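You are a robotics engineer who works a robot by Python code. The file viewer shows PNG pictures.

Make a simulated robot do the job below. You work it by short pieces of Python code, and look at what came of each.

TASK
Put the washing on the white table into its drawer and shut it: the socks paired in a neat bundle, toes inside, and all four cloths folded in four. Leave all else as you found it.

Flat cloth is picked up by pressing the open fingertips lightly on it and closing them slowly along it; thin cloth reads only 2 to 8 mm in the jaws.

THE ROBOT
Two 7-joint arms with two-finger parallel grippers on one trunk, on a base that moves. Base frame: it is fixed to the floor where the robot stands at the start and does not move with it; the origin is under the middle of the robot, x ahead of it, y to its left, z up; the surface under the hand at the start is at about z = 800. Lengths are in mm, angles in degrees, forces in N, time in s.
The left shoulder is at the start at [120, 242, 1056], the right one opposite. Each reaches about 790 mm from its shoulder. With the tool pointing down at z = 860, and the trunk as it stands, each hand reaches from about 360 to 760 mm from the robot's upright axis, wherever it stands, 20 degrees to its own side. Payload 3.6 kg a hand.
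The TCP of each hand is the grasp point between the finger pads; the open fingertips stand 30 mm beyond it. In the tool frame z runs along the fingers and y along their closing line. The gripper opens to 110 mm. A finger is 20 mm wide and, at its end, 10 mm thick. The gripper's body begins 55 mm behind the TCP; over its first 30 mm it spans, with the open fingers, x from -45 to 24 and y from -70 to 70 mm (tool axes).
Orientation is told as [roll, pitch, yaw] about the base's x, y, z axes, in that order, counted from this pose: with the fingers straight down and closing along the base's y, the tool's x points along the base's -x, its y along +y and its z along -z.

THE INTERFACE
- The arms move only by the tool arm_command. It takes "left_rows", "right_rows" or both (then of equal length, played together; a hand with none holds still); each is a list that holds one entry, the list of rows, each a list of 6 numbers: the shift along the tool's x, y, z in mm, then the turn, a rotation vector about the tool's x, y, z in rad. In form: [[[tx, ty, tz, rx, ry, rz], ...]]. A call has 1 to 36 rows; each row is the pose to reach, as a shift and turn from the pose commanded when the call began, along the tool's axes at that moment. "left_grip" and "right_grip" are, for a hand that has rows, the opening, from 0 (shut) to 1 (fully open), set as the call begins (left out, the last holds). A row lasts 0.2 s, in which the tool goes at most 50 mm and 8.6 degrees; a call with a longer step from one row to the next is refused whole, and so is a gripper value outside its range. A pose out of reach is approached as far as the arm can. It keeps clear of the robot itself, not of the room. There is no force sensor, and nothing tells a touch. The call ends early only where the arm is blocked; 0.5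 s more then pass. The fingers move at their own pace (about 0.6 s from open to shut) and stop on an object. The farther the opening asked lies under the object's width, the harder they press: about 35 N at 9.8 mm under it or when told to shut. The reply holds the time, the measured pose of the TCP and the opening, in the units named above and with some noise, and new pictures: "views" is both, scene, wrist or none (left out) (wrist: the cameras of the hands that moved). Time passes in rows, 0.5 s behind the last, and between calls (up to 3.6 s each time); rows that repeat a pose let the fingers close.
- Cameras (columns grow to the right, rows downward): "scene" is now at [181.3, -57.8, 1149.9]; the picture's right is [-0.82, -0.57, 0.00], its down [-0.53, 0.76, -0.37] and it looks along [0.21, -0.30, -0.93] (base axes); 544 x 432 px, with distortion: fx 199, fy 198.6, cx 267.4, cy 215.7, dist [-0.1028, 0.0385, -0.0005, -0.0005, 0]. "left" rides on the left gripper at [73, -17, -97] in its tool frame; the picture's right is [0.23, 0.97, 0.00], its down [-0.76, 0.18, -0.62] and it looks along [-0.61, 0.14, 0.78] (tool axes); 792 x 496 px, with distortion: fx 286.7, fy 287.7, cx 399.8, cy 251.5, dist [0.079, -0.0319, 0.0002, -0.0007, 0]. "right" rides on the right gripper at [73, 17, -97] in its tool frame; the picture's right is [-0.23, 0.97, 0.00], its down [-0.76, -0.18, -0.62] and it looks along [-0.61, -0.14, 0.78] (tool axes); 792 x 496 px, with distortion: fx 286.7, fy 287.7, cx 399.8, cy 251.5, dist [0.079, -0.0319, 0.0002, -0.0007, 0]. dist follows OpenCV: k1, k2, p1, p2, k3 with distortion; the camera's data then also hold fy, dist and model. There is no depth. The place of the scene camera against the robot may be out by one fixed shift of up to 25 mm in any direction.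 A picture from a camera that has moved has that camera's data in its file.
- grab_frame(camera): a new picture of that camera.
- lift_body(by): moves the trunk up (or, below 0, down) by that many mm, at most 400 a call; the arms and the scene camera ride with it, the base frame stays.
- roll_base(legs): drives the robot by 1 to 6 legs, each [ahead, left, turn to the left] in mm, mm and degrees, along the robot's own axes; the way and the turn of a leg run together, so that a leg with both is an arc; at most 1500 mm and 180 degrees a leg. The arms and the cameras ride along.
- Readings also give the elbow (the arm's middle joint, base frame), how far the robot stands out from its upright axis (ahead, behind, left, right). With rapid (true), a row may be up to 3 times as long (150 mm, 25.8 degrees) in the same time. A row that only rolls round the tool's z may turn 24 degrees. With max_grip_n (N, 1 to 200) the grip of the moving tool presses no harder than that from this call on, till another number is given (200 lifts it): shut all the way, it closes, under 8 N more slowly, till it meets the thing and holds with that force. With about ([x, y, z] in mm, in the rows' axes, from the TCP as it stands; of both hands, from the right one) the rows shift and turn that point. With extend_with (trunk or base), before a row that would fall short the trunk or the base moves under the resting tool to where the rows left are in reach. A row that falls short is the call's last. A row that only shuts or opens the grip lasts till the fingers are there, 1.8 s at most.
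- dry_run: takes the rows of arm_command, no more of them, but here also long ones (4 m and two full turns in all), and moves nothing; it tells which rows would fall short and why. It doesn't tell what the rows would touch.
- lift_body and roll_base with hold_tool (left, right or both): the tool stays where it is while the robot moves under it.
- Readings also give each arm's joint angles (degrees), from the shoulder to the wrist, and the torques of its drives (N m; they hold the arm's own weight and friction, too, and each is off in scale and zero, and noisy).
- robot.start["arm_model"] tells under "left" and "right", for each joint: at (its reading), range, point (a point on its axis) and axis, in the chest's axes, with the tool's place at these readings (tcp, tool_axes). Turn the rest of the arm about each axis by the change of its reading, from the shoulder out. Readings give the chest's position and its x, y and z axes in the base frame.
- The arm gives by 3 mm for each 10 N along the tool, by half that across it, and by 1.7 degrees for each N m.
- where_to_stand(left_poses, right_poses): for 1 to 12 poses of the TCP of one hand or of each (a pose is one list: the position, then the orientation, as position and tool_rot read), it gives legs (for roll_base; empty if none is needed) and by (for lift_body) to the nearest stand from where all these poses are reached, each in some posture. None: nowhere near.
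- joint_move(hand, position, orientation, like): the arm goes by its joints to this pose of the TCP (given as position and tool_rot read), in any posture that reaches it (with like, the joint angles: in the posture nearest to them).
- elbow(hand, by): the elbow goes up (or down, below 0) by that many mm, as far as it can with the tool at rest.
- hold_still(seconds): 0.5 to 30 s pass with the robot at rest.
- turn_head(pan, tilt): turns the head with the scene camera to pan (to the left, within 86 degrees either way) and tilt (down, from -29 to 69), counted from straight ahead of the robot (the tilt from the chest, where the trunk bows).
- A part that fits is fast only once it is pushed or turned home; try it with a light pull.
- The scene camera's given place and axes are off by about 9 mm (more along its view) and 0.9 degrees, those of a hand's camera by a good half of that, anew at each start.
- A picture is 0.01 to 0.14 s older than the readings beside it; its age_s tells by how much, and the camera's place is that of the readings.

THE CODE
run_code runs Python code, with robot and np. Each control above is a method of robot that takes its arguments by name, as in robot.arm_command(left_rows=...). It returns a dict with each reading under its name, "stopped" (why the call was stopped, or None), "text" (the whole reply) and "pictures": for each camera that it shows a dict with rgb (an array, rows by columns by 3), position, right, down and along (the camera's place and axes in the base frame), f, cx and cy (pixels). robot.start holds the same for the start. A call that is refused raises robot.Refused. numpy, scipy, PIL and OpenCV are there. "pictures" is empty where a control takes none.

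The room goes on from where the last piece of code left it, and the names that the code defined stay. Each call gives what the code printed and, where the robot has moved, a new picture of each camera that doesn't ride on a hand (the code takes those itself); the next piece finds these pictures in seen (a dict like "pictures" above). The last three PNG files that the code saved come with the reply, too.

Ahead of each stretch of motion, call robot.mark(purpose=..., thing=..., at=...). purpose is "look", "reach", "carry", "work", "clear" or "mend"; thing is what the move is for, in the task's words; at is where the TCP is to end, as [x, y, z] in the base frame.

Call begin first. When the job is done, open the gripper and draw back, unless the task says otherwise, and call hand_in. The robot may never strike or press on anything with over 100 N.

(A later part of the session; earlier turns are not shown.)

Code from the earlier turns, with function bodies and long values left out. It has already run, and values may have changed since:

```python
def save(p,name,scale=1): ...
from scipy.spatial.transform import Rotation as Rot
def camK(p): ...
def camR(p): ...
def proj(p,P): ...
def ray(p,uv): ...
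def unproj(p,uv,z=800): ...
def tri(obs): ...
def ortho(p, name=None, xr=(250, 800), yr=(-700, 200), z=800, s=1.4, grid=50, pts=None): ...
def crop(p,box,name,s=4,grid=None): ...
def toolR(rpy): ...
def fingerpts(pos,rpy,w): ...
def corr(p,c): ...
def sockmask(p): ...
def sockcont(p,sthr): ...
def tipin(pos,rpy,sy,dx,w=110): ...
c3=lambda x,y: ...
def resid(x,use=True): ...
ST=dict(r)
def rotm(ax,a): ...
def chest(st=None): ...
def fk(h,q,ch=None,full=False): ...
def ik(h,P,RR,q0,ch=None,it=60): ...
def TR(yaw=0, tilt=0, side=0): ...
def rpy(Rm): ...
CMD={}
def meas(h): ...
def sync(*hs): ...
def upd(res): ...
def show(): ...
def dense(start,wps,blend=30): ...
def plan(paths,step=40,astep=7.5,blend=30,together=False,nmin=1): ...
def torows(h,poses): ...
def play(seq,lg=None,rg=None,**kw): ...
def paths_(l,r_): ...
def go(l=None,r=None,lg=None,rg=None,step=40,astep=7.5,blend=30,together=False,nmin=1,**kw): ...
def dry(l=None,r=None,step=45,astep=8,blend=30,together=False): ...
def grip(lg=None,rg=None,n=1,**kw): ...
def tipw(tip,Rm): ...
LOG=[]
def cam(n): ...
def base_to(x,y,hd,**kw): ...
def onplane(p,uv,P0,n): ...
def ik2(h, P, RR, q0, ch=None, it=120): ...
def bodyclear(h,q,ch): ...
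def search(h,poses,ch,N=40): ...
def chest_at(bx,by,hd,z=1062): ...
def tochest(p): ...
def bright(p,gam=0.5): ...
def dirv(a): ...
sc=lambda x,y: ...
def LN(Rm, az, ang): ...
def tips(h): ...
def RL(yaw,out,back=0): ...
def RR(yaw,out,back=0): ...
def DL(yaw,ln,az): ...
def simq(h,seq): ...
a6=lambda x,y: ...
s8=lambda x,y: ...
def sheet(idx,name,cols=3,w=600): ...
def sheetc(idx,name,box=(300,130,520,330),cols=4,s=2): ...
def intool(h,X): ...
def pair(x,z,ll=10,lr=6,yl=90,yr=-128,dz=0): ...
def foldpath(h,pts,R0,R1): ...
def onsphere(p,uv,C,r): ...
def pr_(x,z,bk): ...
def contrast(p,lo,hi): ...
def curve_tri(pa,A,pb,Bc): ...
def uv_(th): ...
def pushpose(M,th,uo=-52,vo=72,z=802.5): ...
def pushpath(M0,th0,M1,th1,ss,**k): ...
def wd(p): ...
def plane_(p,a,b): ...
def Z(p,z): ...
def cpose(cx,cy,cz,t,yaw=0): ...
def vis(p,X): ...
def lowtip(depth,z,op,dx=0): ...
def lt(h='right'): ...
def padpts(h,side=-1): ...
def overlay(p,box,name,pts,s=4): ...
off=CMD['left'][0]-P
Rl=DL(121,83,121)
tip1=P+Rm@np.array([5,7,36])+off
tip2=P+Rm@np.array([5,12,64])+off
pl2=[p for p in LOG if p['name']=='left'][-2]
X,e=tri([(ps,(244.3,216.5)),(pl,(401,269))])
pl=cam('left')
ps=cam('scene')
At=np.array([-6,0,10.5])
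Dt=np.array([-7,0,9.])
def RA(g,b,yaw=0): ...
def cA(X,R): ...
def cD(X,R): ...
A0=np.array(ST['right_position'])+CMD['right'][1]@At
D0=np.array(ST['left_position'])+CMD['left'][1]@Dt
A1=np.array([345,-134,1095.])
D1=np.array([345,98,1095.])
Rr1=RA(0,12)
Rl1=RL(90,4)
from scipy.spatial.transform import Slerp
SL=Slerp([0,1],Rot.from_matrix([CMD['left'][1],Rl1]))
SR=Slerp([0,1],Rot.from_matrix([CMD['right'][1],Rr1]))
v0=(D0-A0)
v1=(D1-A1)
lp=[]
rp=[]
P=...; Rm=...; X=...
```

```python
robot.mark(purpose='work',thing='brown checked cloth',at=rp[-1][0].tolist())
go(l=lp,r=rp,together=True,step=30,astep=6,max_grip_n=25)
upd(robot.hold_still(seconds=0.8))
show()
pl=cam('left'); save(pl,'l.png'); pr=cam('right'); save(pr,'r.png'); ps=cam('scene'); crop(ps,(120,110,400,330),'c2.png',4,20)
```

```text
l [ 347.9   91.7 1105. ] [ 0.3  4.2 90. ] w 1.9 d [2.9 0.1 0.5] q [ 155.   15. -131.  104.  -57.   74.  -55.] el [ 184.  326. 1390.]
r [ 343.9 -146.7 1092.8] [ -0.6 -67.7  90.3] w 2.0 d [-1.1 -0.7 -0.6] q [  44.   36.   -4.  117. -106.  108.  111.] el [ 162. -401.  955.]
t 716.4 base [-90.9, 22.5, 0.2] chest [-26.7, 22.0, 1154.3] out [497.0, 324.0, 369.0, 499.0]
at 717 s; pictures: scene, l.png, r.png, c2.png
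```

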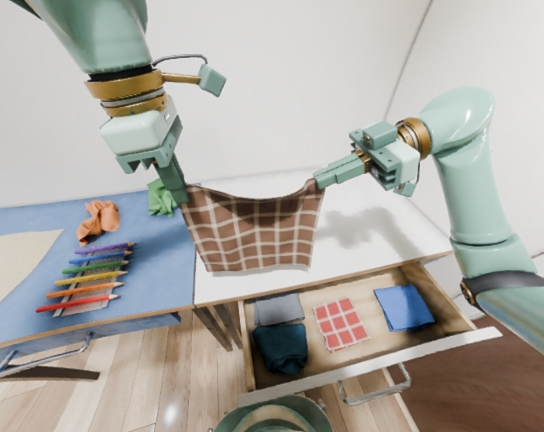

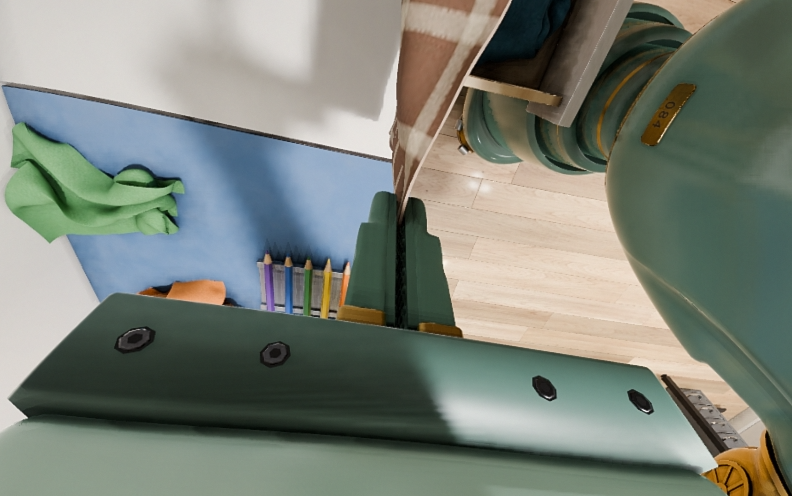

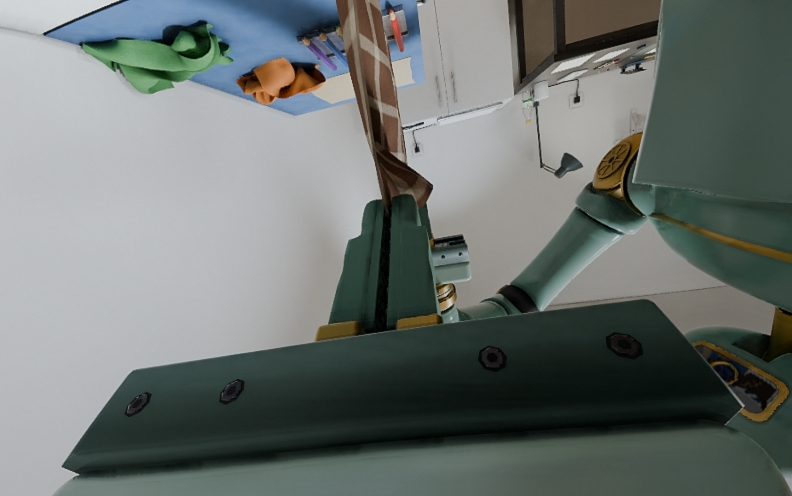

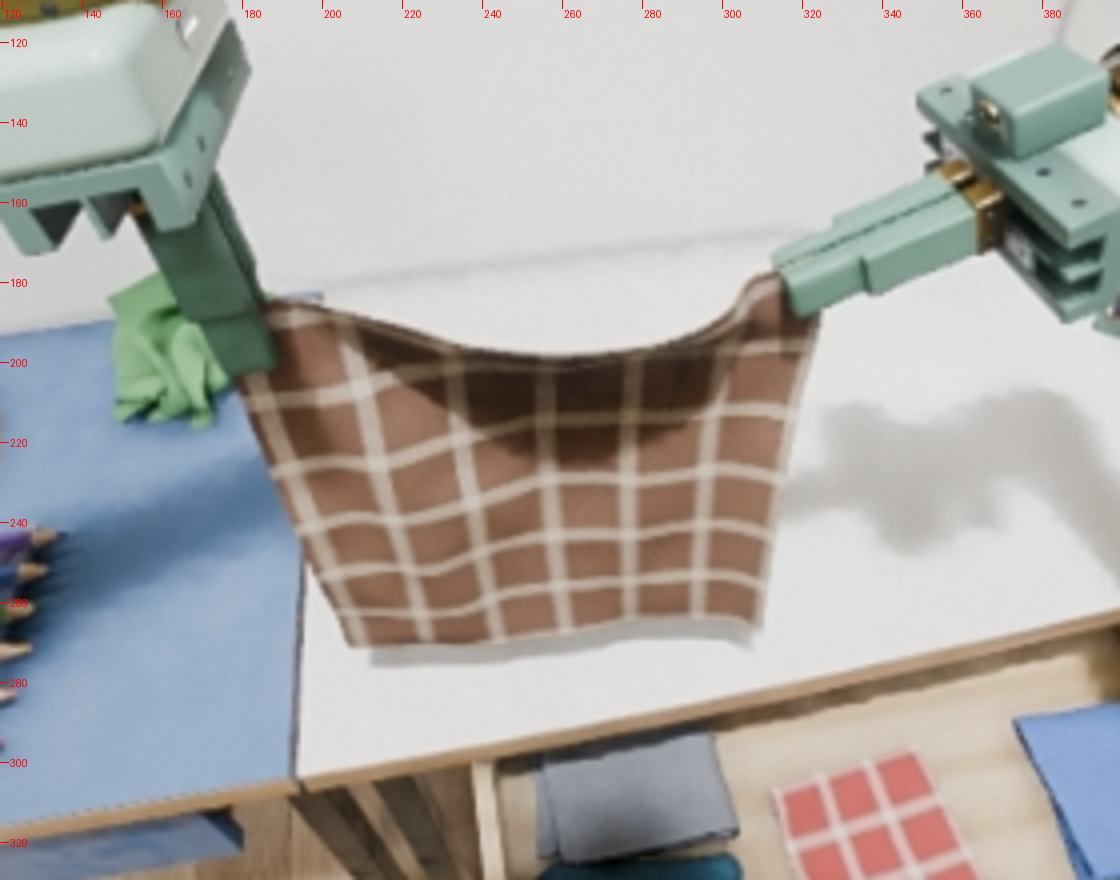

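```python
def onx(p,uv,x):
    v=ray(p,uv)[0];C=np.array(p['position']);return C+v*(x-C[0])/v[0]
for k,uv in {'BL':(207,271),'BR':(309.5,267),'Ltop':(177,204),'Rtop':(324.5,188),'hemL':(188,184.5),'hemR':(312,177.5),'mid':(260,201),'s1L':(184,210.5),'s1R':(320,196)}.items():
    print(k,onx(ps,uv,345).round(1),onx(ps,uv,355).round(1))
print(np.array(ST['left_position'])+CMD['left'][1]@Dt,np.array(ST['right_position'])+CMD['right'][1]@At)
crop(ps,(290,160,350,210),'c1.png',14,5);crop(ps,(160,170,220,220),'c0.png',14,5);crop(pr,(350,120,460,240),'c2.png',7,10)
```

```text
BL [345.  101.6 860.9] [355.  105.8 844.5]
BR [ 345.  -149.9  804.4] [ 355.  -155.9  785.8]
Ltop [ 345.   101.2 1066.2] [ 355.   105.4 1058.1]
Rtop [ 345.  -138.3 1063.4] [ 355.  -143.8 1055.2]
hemL [ 345.    74.7 1099.5] [ 355.    77.8 1092.7]
hemR [ 345.  -112.6 1087.4] [ 355.  -117.1 1080.2]
mid [ 345.   -28.5 1051.4] [ 355.   -29.6 1042.8]
s1L [ 345.    94.9 1051.1] [ 355.    98.8 1042.4]
s1R [ 345.  -133.3 1046.7] [ 355.  -138.6 1037.8]
[ 347.9   98.1 1095.5] [ 343.9 -134.7 1094.4]
at 717 s; pictures: c1.png, c0.png, c2.png
```

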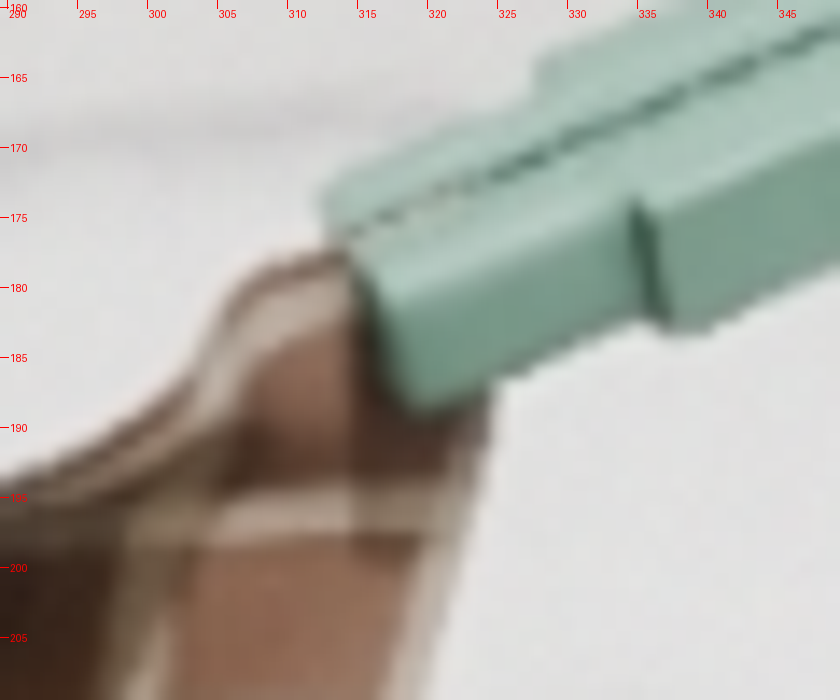

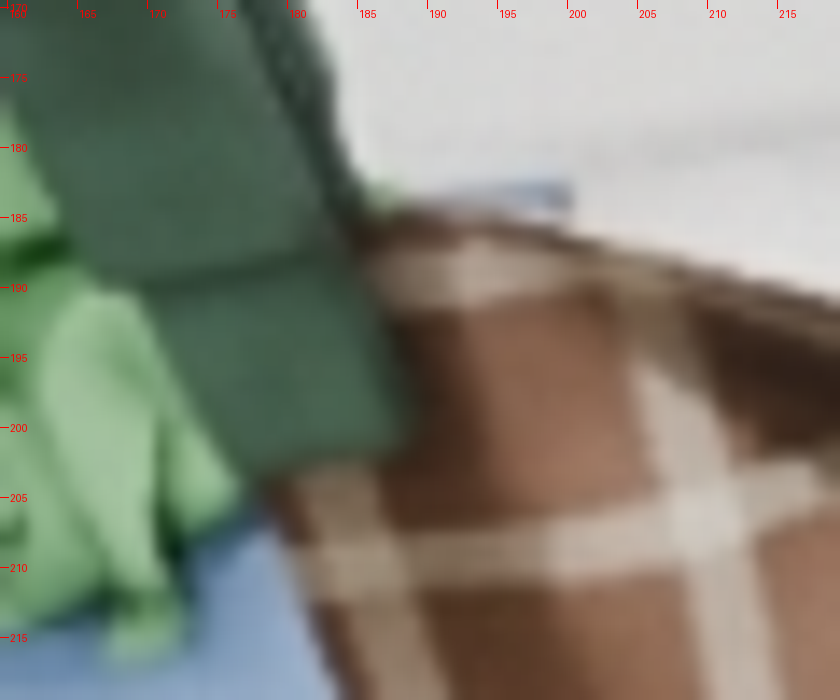

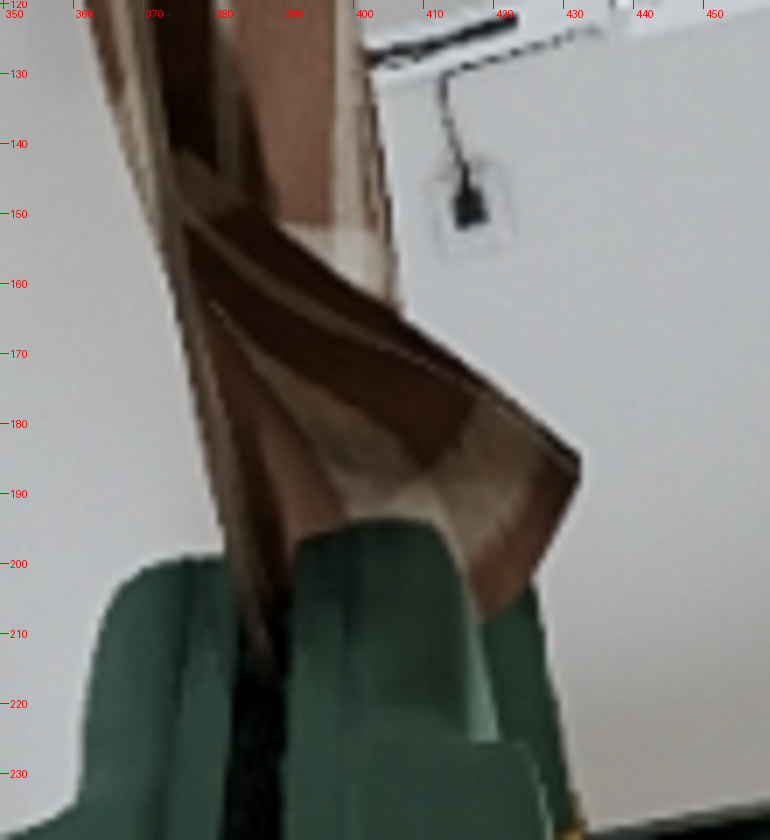

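```python
yL,yR=101,-139
def both(x,z,g,b,back=0,yl=None,yr=None):
    return cD((x-2,yL if yl is None else yl,z),RL(90,4,back)),cA((x+1,yR if yr is None else yr,z),RA(g,b))
lay=[(338,1062,0,12,0),(344,1037,0,12,0),(365,1014,-2,12,2),(438,989,-4,13,4),(502,941,-5,14,5),(547,891,-5,15,5)]
L_=[both(*a) for a in lay]
t=dry(l=[a for a,b in L_],r=[b for a,b in L_],together=True)
if 'every row' in t:
    robot.mark(purpose='work',thing='brown checked cloth',at=L_[0][1][0].tolist())
    go(l=[L_[0][0]],r=[L_[0][1]],together=True,step=14,max_grip_n=25)
    show()
    ps=cam('scene'); crop(ps,(120,130,400,330),'c2.png',4,20)
    for k,uv in {}.items(): pass
```

```text
8 rows: every row is in reach
l [ 338.6   96.5 1072.1] [ 0.3  4.2 90. ] w 1.9 d [2.6 1.9 0.6] q [ 149.   19. -127.  109.  -65.   72.  -46.] el [ 206.  342. 1367.]
r [ 337.6 -149.2 1061.8] [ -0.6 -67.8  90.5] w 2.0 d [-1.4  1.8  1.4] q [  37.   37.   -3.  118. -106.  106.  107.] el [ 136. -407.  940.]
t 717.7 base [-90.9, 22.5, 0.2] chest [-26.3, 23.1, 1155.1] out [489.0, 324.0, 388.0, 502.0]
at 718 s; pictures: scene, c2.png
```

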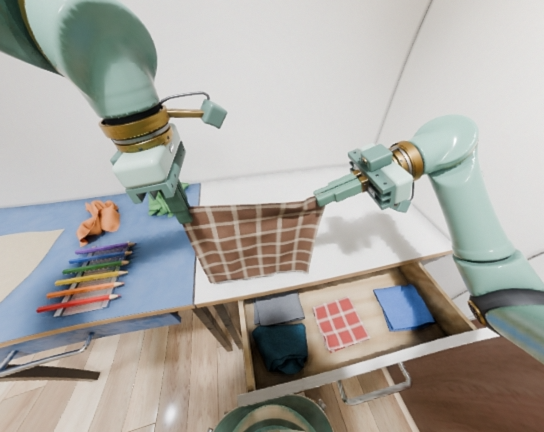

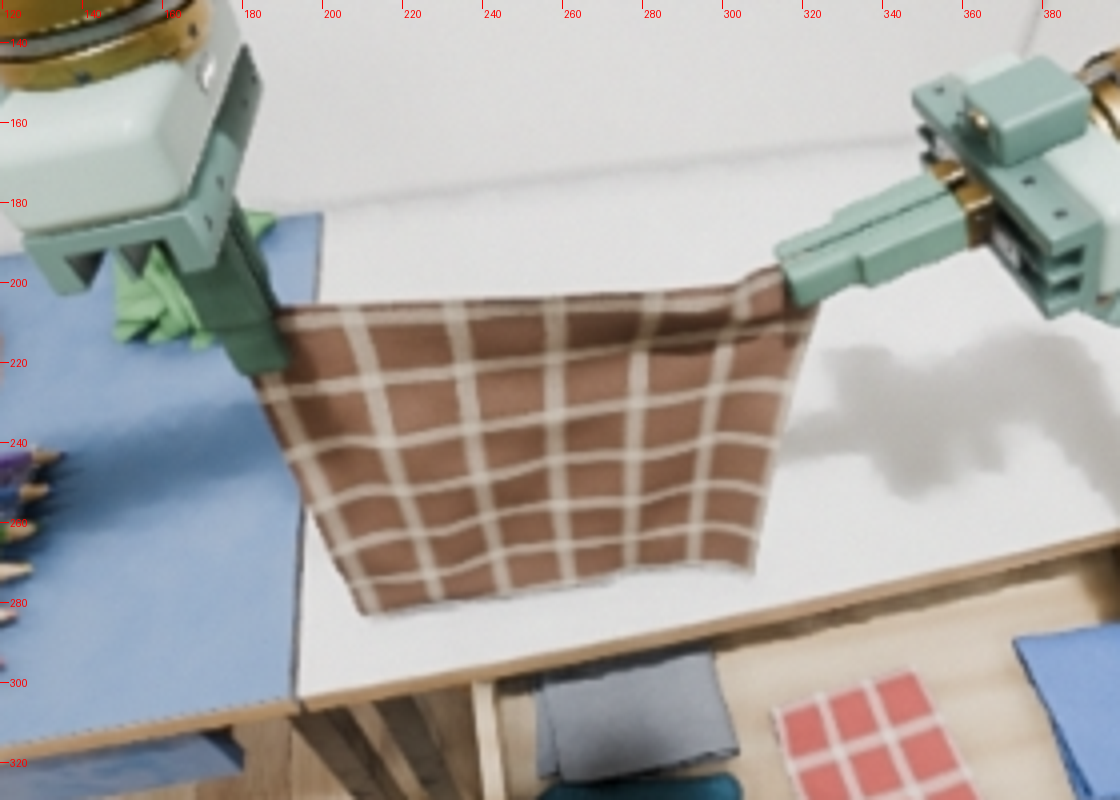

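```python
yL,yR=100,-139
lay=[(348,1040,0,12,0),(372,1014,-2,12,2),(438,987,-4,13,4),(502,941,-5,14,5),(547,891,-5,15,5)]
L_=[both(*a) for a in lay]
robot.mark(purpose='work',thing='brown checked cloth',at=L_[-1][1][0].tolist())
go(l=[a for a,b in L_],r=[b for a,b in L_],together=True,step=20,blend=20,max_grip_n=25)
show()
ps=cam('scene'); pl=cam('left'); pr=cam('right'); save(pl,'l.png'); save(pr,'r.png')
ortho(ps,'o.png',(300,620),(-200,160),801,2.5,20)
```

```text
l [545.7  95.6 899.7] [-4.6  4.4 89.8] w 1.9 d [ 1.5  2.  -0.7] q [ 110.    4. -128.   53.  -77.   72.  -71.] el [ 306.  262. 1185.]
r [ 546.4 -151.8  890.1] [ 10.2 -64.4  79.1] w 2.0 d [-1.2 -0.8  0.1] q [  68.   20.  -33.   34. -111.  107.   58.] el [ 263. -310. 1013.]
t 721.5 base [-90.9, 22.5, 0.2] chest [-25.7, 22.2, 1152.8] out [695.0, 324.0, 317.0, 411.0]
at 721 s; pictures: scene, l.png, r.png, o.png
```

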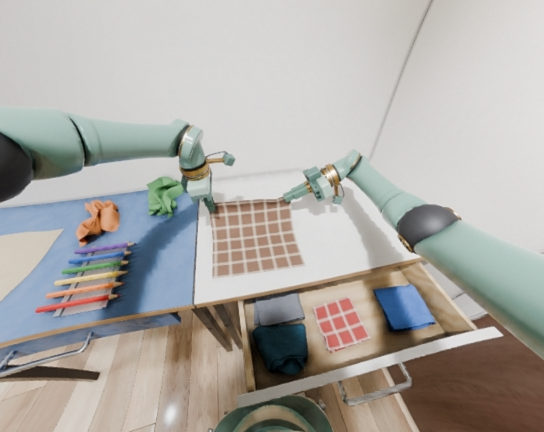

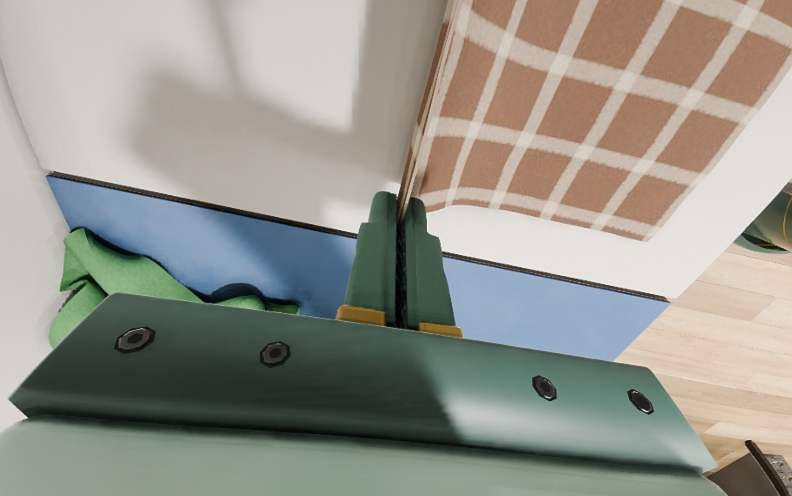

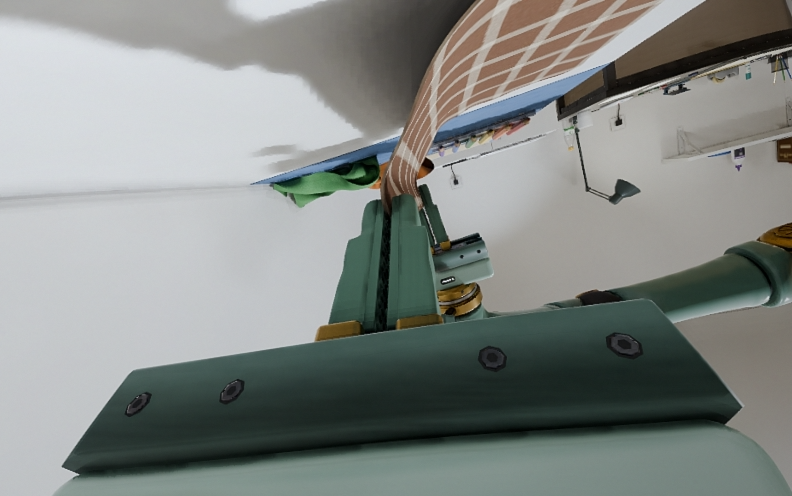

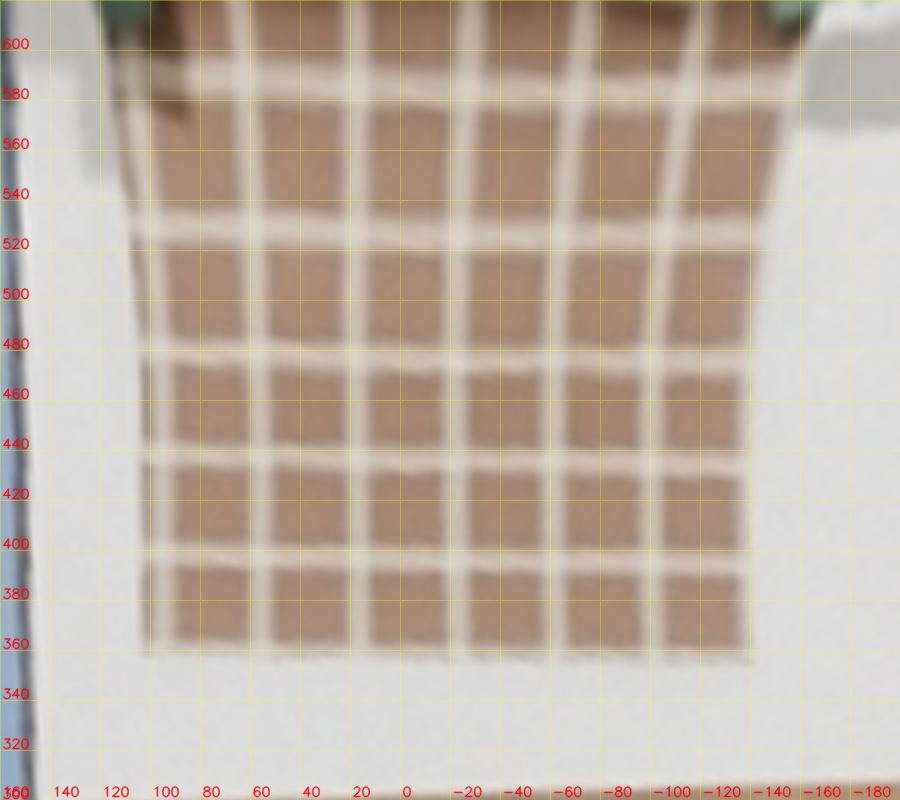

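```python
print(unproj(pl,(649,241),801), [unproj(ps,uv,801) for uv in [(212.5,277.5),(304.5,265.5)]])
crop(pl,(600,190,700,270),'c1.png',8,10)
SL=Slerp([0,1],Rot.from_matrix([CMD['left'][1],DL(82,33,166)]))
fold=[(520,912,0,17,0.15),(481,920,8,20,0.3),(425,906,18,25,0.55),(389,871,28,30,0.8),(373,836,35,33,1)]
lp=[cD((x,101,z),SL([s]).as_matrix()[0]) for x,z,g,b,s in fold]
rp=[cA((x-1,-139,z),RA(g,b)) for x,z,g,b,s in fold]
for a,b in zip(lp,rp): print((a[0]+30*a[1][:,2]).round(),(b[0]+30*b[1][:,2]).round(),(b[0]+b[1]@[73,17,-97]).round())
t=dry(l=lp,r=rp,together=True)
```

```text
[[361.9 100.4 801. ]] [array([[360.3, 101.9, 801. ]]), array([[ 353.7, -139.1,  801. ]])]
[523.  92. 892.] [ 519. -124.  898.] [ 502. -271.  890.]
[485.  92. 900.] [ 481. -125.  905.] [ 471. -272.  904.]
[432.  92. 887.] [ 427. -126.  890.] [ 426. -273.  901.]
[398.  92. 853.] [ 392. -127.  855.] [ 401. -273.  879.]
[383.  91. 819.] [ 377. -128.  820.] [ 392. -271.  852.]
7 rows: every row is in reach
at 721 s; pictures: scene, c1.png
```

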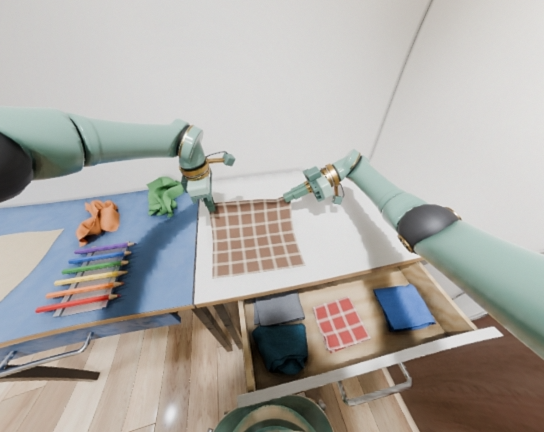

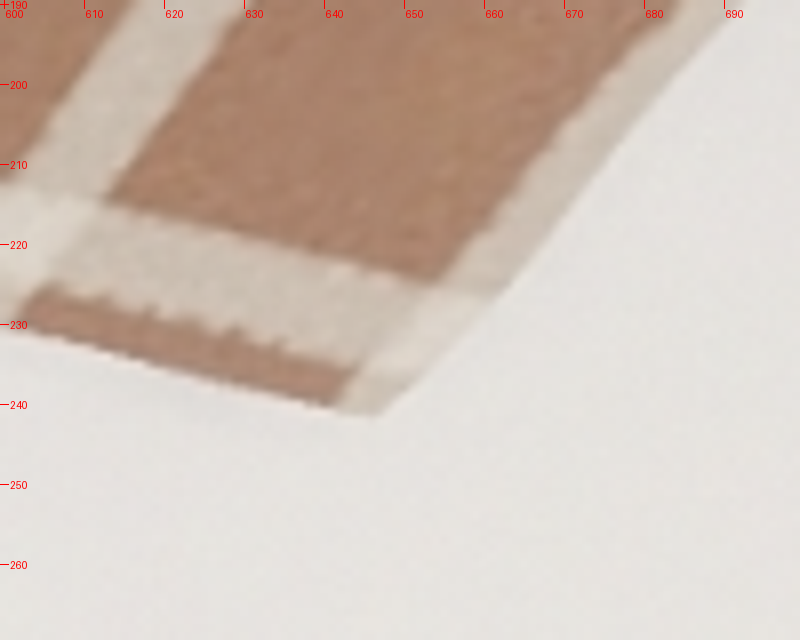

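```python
fold=[(520,912,0,17,0.15),(483,920,8,20,0.3),(429,906,18,25,0.55),(393,871,28,30,0.8),(377,836,35,33,1)]
lp=[cD((x,99.5,z),SL([s]).as_matrix()[0]) for x,z,g,b,s in fold]
rp=[cA((x-2*s,-139,z+s),RA(g,b)) for x,z,g,b,s in fold]
robot.mark(purpose='work',thing='brown checked cloth',at=rp[-1][0].tolist())
go(l=lp,r=rp,together=True,step=18,blend=20,max_grip_n=25)
show()
ps=cam('scene'); pl=cam('left'); pr=cam('right'); save(pl,'l.png'); save(pr,'r.png')
ortho(ps,'o.png',(300,560),(-200,160),803,3,20)
```

```text
l [372.9  93.2 846.6] [-32.6   3.4  80.9] w 1.9 d [ 1.7 -0.6  2.7] q [ 114.   16. -135.  121. -159.   65.   14.] el [ 293.  329. 1201.]
r [ 378.5 -150.6  840.7] [-36.3 -35.5 133.9] w 2.0 d [ 1.2 -0.2  0.3] q [  29.   41.  -25.  104. -120.   85.   60.] el [  98. -413.  925.]
t 724.5 base [-90.9, 22.5, 0.2] chest [-25.7, 22.3, 1152.7] out [521.0, 324.0, 376.0, 514.0]
at 724 s; pictures: scene, l.png, r.png, o.png
```

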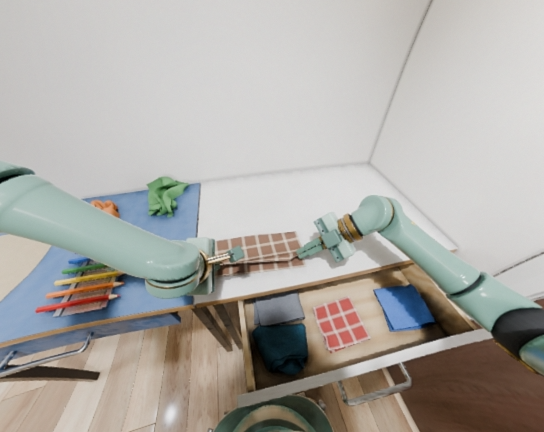

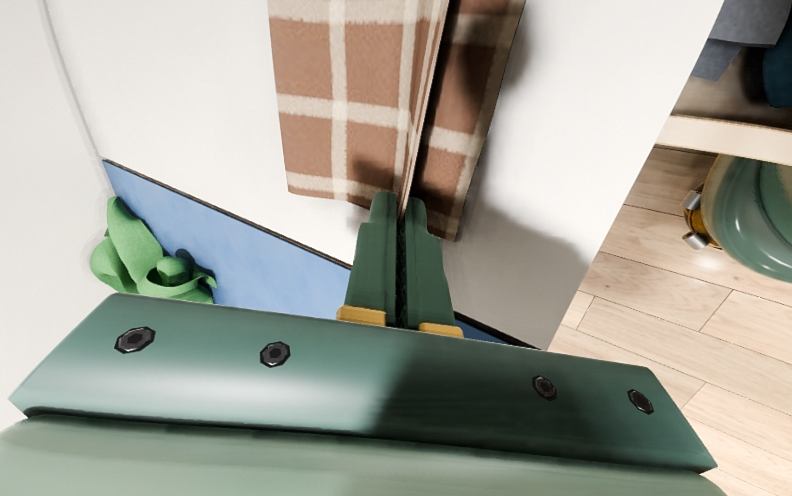

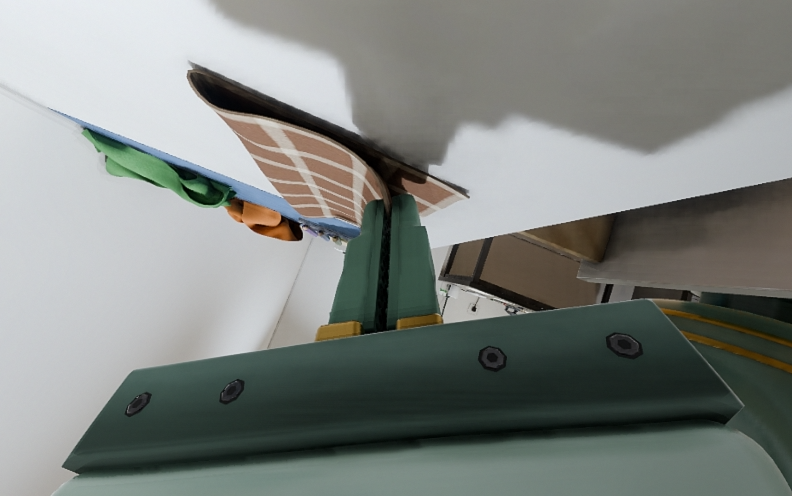

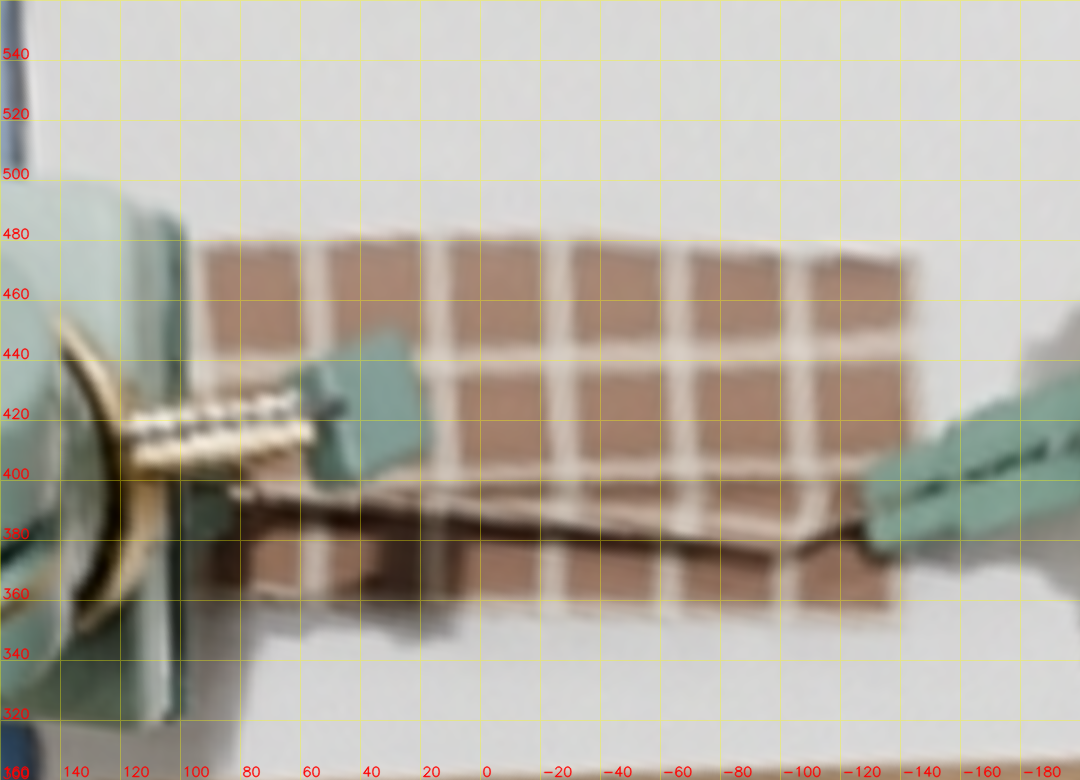

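```python
ortho(pl,'o.png',(330,510),(-40,140),803,5,20)
for uv in [(289,192),(276,105),(338,194),(337,112),(456,241),(483,150),(272,20),(338,22)]:
    print(uv,unproj(pl,uv,801).round(1),unproj(pl,uv,806).round(1),unproj(pl,uv,811).round(1))
crop(pr,(170,50,490,240),'c1.png',4,20)
```

```text
(289, 192) [[486.1 110.4 801. ]] [[480.1 107.5 806. ]] [[474.2 104.7 811. ]]
(276, 105) [[490.9  57.8 801. ]] [[484.7  56.9 806. ]] [[478.5  56.  811. ]]
(338, 194) [[442.5  98.9 801. ]] [[438.1  96.4 806. ]] [[433.8  94.  811. ]]
(337, 112) [[443.6  53.6 801. ]] [[439.2  52.9 806. ]] [[434.9  52.1 811. ]]
(456, 241) [[362.6 101.1 801. ]] [[361.3  98.6 806. ]] [[360.  96. 811.]]
(483, 150) [[361.3  55.5 801. ]] [[360.1  54.7 806. ]] [[358.8  53.9 811. ]]
(272, 20) [[487.5  18.2 801. ]] [[481.5  18.8 806. ]] [[475.5  19.4 811. ]]
(338, 22) [[443.1  16.5 801. ]] [[438.8  17.2 806. ]] [[434.4  17.8 811. ]]
at 724 s; pictures: o.png, c1.png
```

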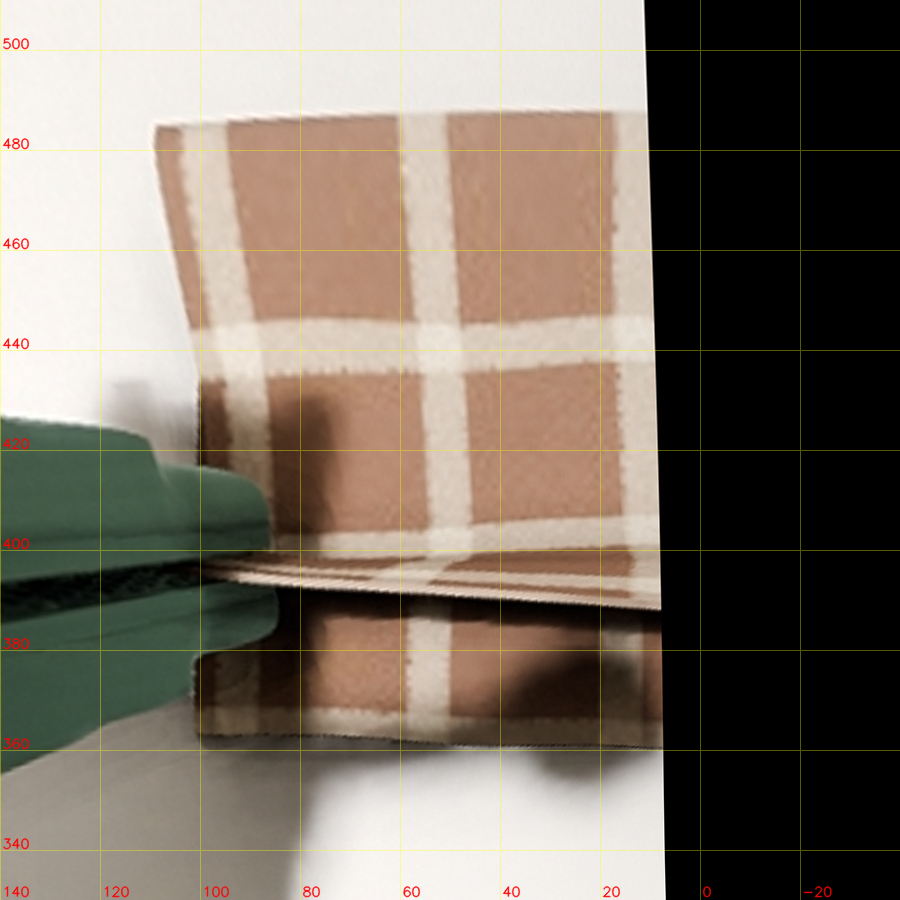

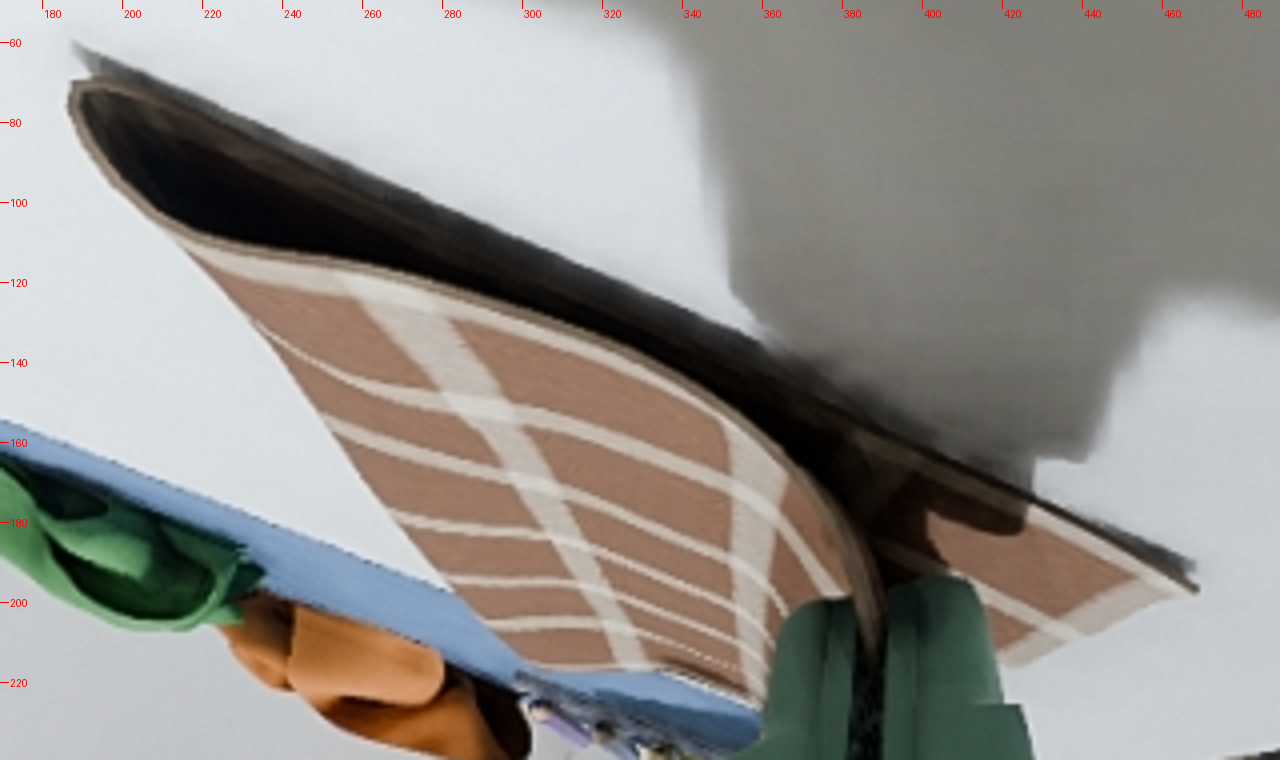

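```python
Pl,Rl=CMD['left'];Pr,Rr=CMD['right']
Pl=Pl+[7,0,-1];Pr=Pr+[6,0,0]
go(l=[(Pl,Rl)],r=[(Pr,Rr)],nmin=2,max_grip_n=25)
robot.mark(purpose='clear',thing='brown checked cloth',at=(Pr-60*Rr[:,2]).tolist())
grip(lg=26,rg=20,max_grip_n=100)
lp=[(Pl-30*Rl[:,2],Rl),(Pl-55*Rl[:,2]+[5,25,20],DL(84,22,150)),(np.array([380,205,935.]),DL(85,10,85))]
rp=[(Pr-22*Rr[:,2]+[0,0,3],Rr),(Pr-45*Rr[:,2]+[0,0,12],RA(28,38)),(Pr-60*Rr[:,2]+[0,0,40],RA(18,48))]
t=dry(l=lp,r=rp,together=True)
go(l=lp,r=rp,together=True,step=28)
show()
ps=cam('scene'); pr=cam('right'); save(pr,'r.png')
ortho(ps,'o.png',(300,560),(-200,160),803,3,20)
```

```text
6 rows: every row is in reach
l [382.5 204.2 936.6] [ 0.4 10.6 85. ] w 25.9 d [ 2.5 -0.8  1.6] q [ 124.   41. -126.  109.  -90.   68.  -58.] el [ 226.  454. 1237.]
r [ 376.2 -197.4  918.7] [-13.9 -29.6 110.5] w 19.8 d [-1.2 -2.1 -1. ] q [  44.   50.  -30.  112. -128.  105.   82.] el [ 136. -447.  990.]
t 727.6 base [-90.9, 22.5, 0.2] chest [-27.2, 21.9, 1155.9] out [535.0, 324.0, 506.0, 551.0]
at 728 s; pictures: scene, r.png, o.png
```

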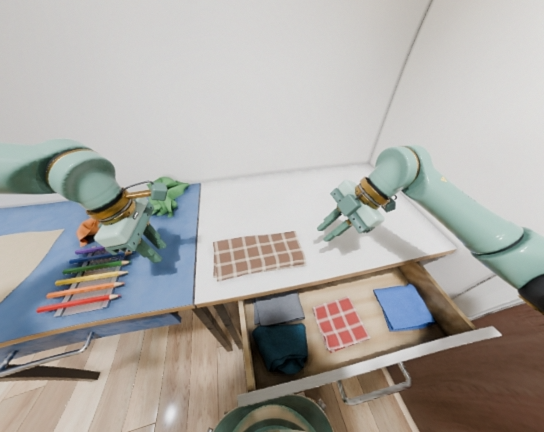

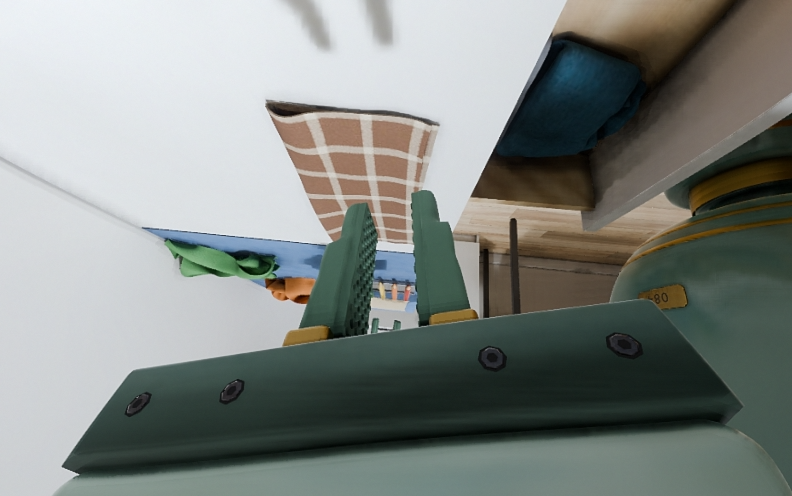

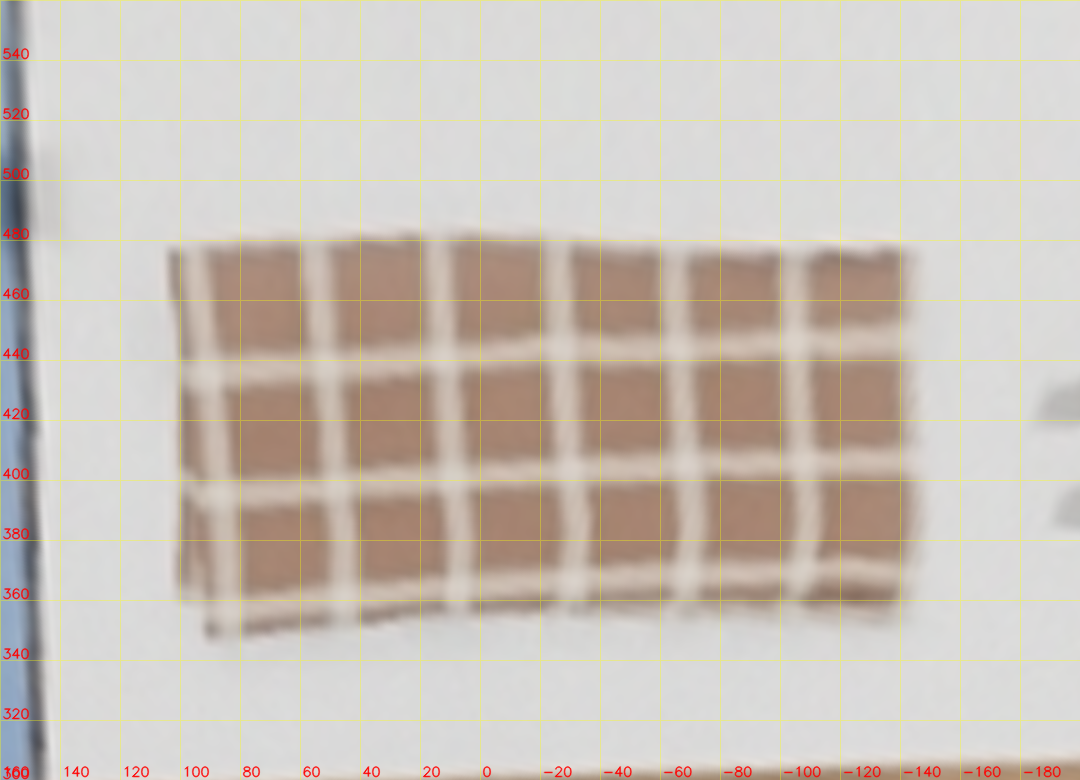

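```python
crop(pr,(250,80,460,260),'c1.png',5,20)
last=None
for p in LOG:
    if 628<p['t']<646 and p['t']!=last:
        s=p['st'];last=p['t']
        print(p['t'],'R',np.round(s['right_position']),np.round(s['right_tool_rot']),s['right_grip_width'],np.round(s['right_joint angles']))
P_=[p for p in LOG if p['name']=='scene' and 629<p['t']<645]
print([p['t'] for p in P_])
ortho(P_[0],'o.png',(240,560),(-240,160),803,2.5,20)
ortho([p for p in P_ if p['t']>641][0],'o2.png',(240,560),(-240,160),803,2.5,20)
```

```text
629.0 R [ 394. -148.  842.] [ 33.   2. -71.] 2.0 [  73.   53.  -89.  123. -164.   73.  -47.]
629.6 R [ 380. -150.  842.] [ 33.   3. -71.] 2.0 [  83.   53. -102.  126. -164.   69.  -38.]
633.3 R [ 488. -106.  900.] [  3.  -4. -15.] 27.8 [ 105.   25. -108.   81. -110.   83. -133.]
635.0 R [444. -27. 832.] [-0. -0. -2.] 100.6 [  98.   13. -111.   78. -111.   81. -136.]
637.6 R [391. -84. 832.] [  0.  -0. -53.] 100.6 [  96.   27. -109.   98. -121.   83.  -77.]
641.7 R [ 242. -179.  793.] [ 68.  -0. -53.] 100.6 [ -29.   46.  -14.  129. -160.    9.  -92.]
643.2 R [ 293. -127.  796.] [ 68.  -0. -53.] 78.4 [ -16.   31.  -17.  126. -154.   26. -113.]
644.9 R [ 276. -127.  842.] [ 68.  -0. -53.] 78.4 [ -21.   26.  -10.  137. -155.   39. -120.]
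[633.3, 637.6, 641.7, 643.2, 644.9, 644.9]
at 728 s; pictures: c1.png, o.png, o2.png
```

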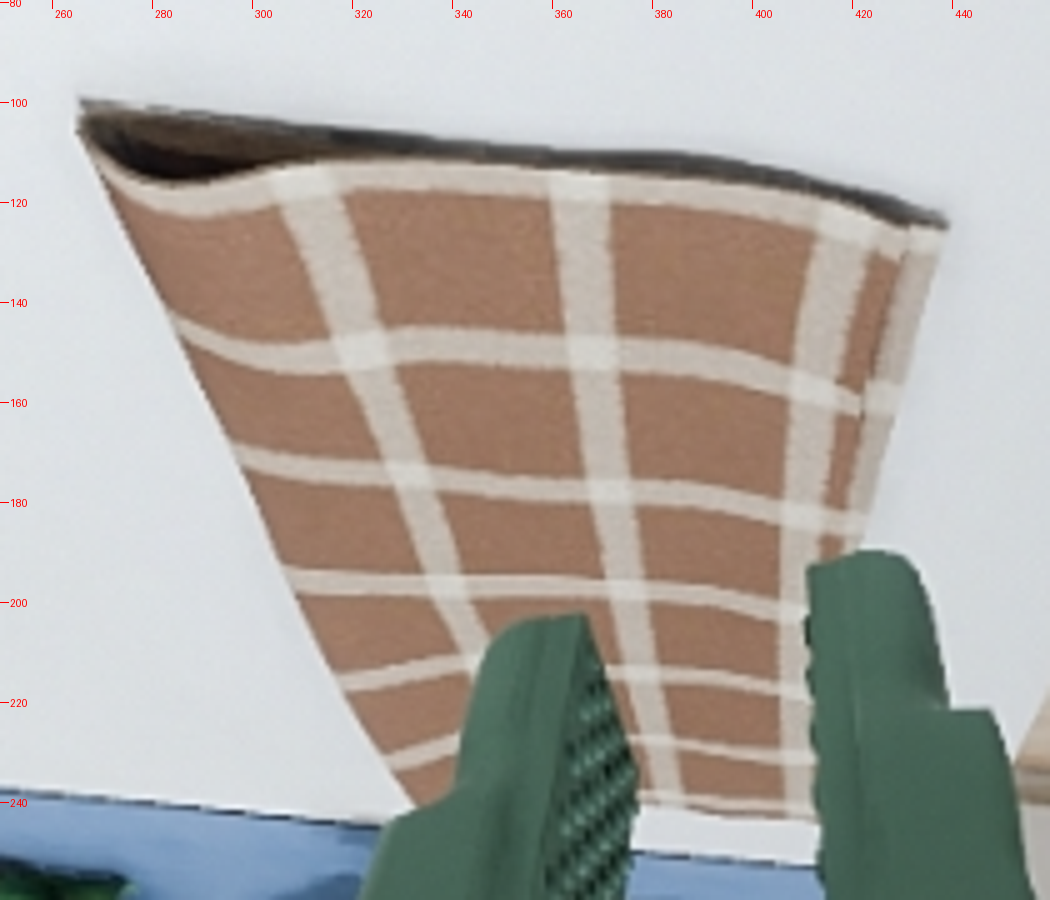

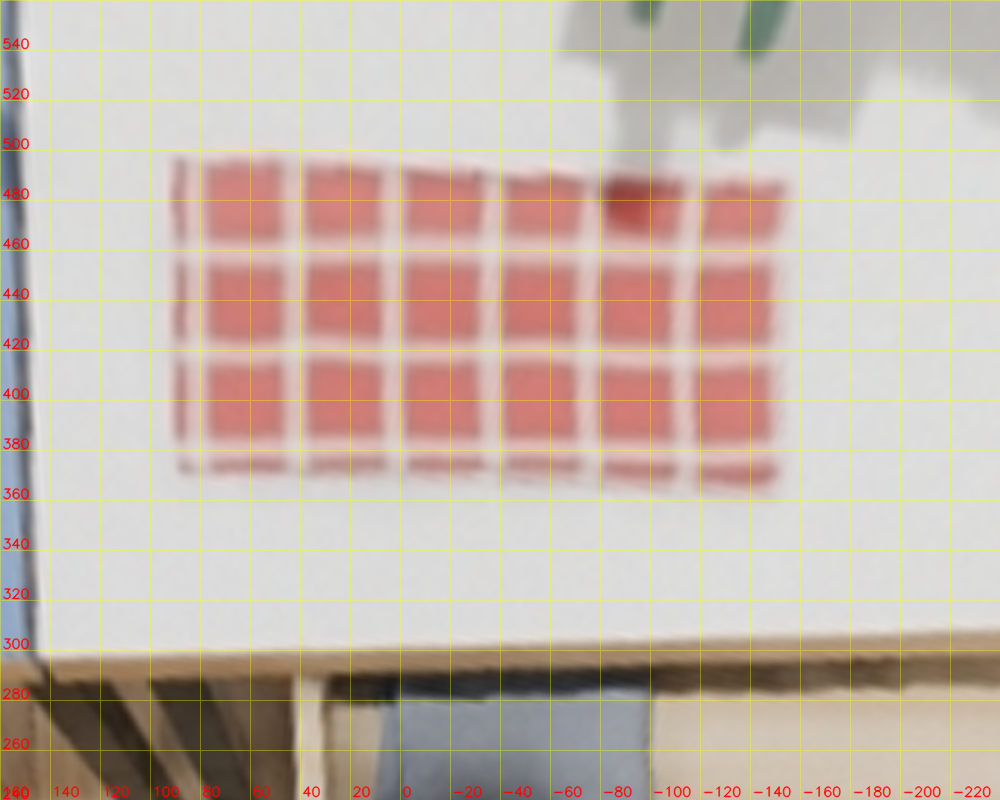

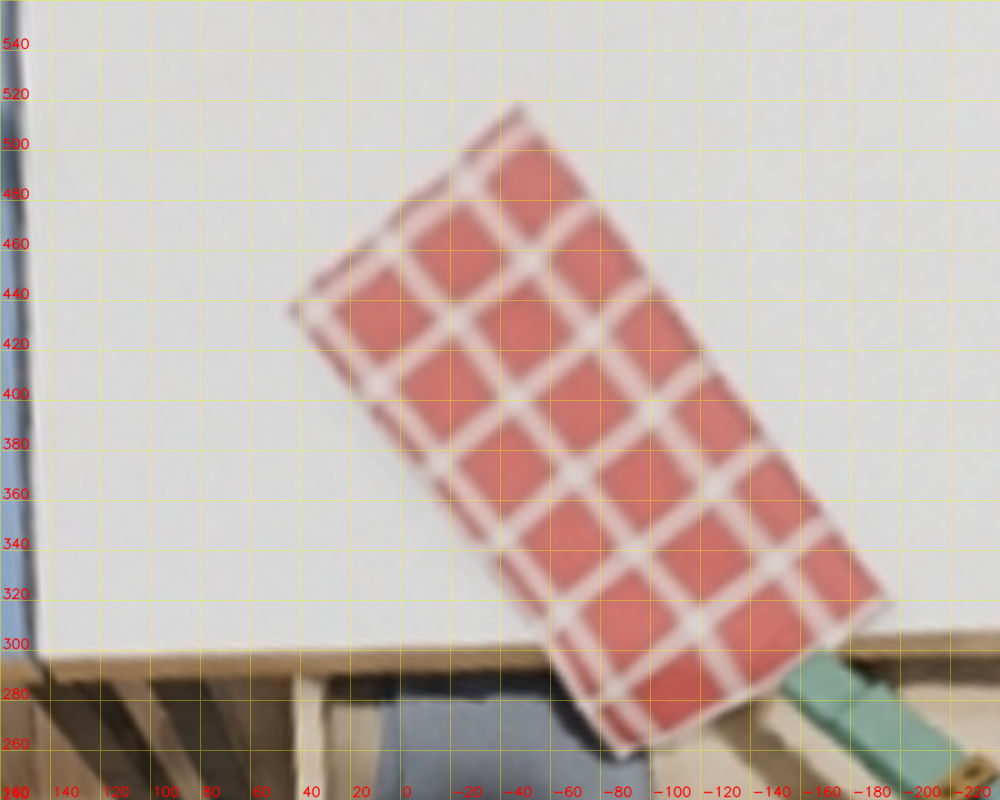

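```python
def flip(p): return (p[0],p[1]@np.diag([-1.,-1,1]))
M0=(419,-20);th0=-1.5;M1=(371,-76);th1=-53
pp=[flip(p) for p in pushpath(M0,th0,M1,th1,[0,0.2,0.4,0.6,0.8,1],uo=5,vo=15,z=801)]
P0,R0=pp[0]
ap=[(np.array([410,-110,915.]),LN(TR(-215),-90,22)),(P0+[0,-4,32],R0),(P0+[0,0,10],R0)]
t=dry(r=ap+pp)
if 'every row' in t:
    robot.mark(purpose='reach',thing='brown checked cloth',at=P0.tolist())
    go(r=ap,rg=100,step=[40,40,14],blend=20,max_grip_n=100)
    go(r=[pp[0]],nmin=2)
    show()
    pr=cam('right'); save(pr,'r.png')
```

```text
18 rows: every row is in reach
l [382.1 204.1 936.6] [ 0.3 10.4 85.2] w 25.9 d [ 2.1 -0.9  1.6] q [ 124.   41. -126.  109.  -90.   68.  -57.] el [ 225.  453. 1235.]
r [435.1 -15.6 832.9] [  0.    0.3 178.2] w 100.3 d [ 1.  -0.2  1.9] q [  81.   14.  -85.   79. -142.  104.   34.] el [ 289. -265. 1051.]
t 731.5 base [-90.9, 22.5, 0.2] chest [-26.5, 22.4, 1154.2] out [625.0, 324.0, 506.0, 353.0]
at 732 s; pictures: scene, r.png
```

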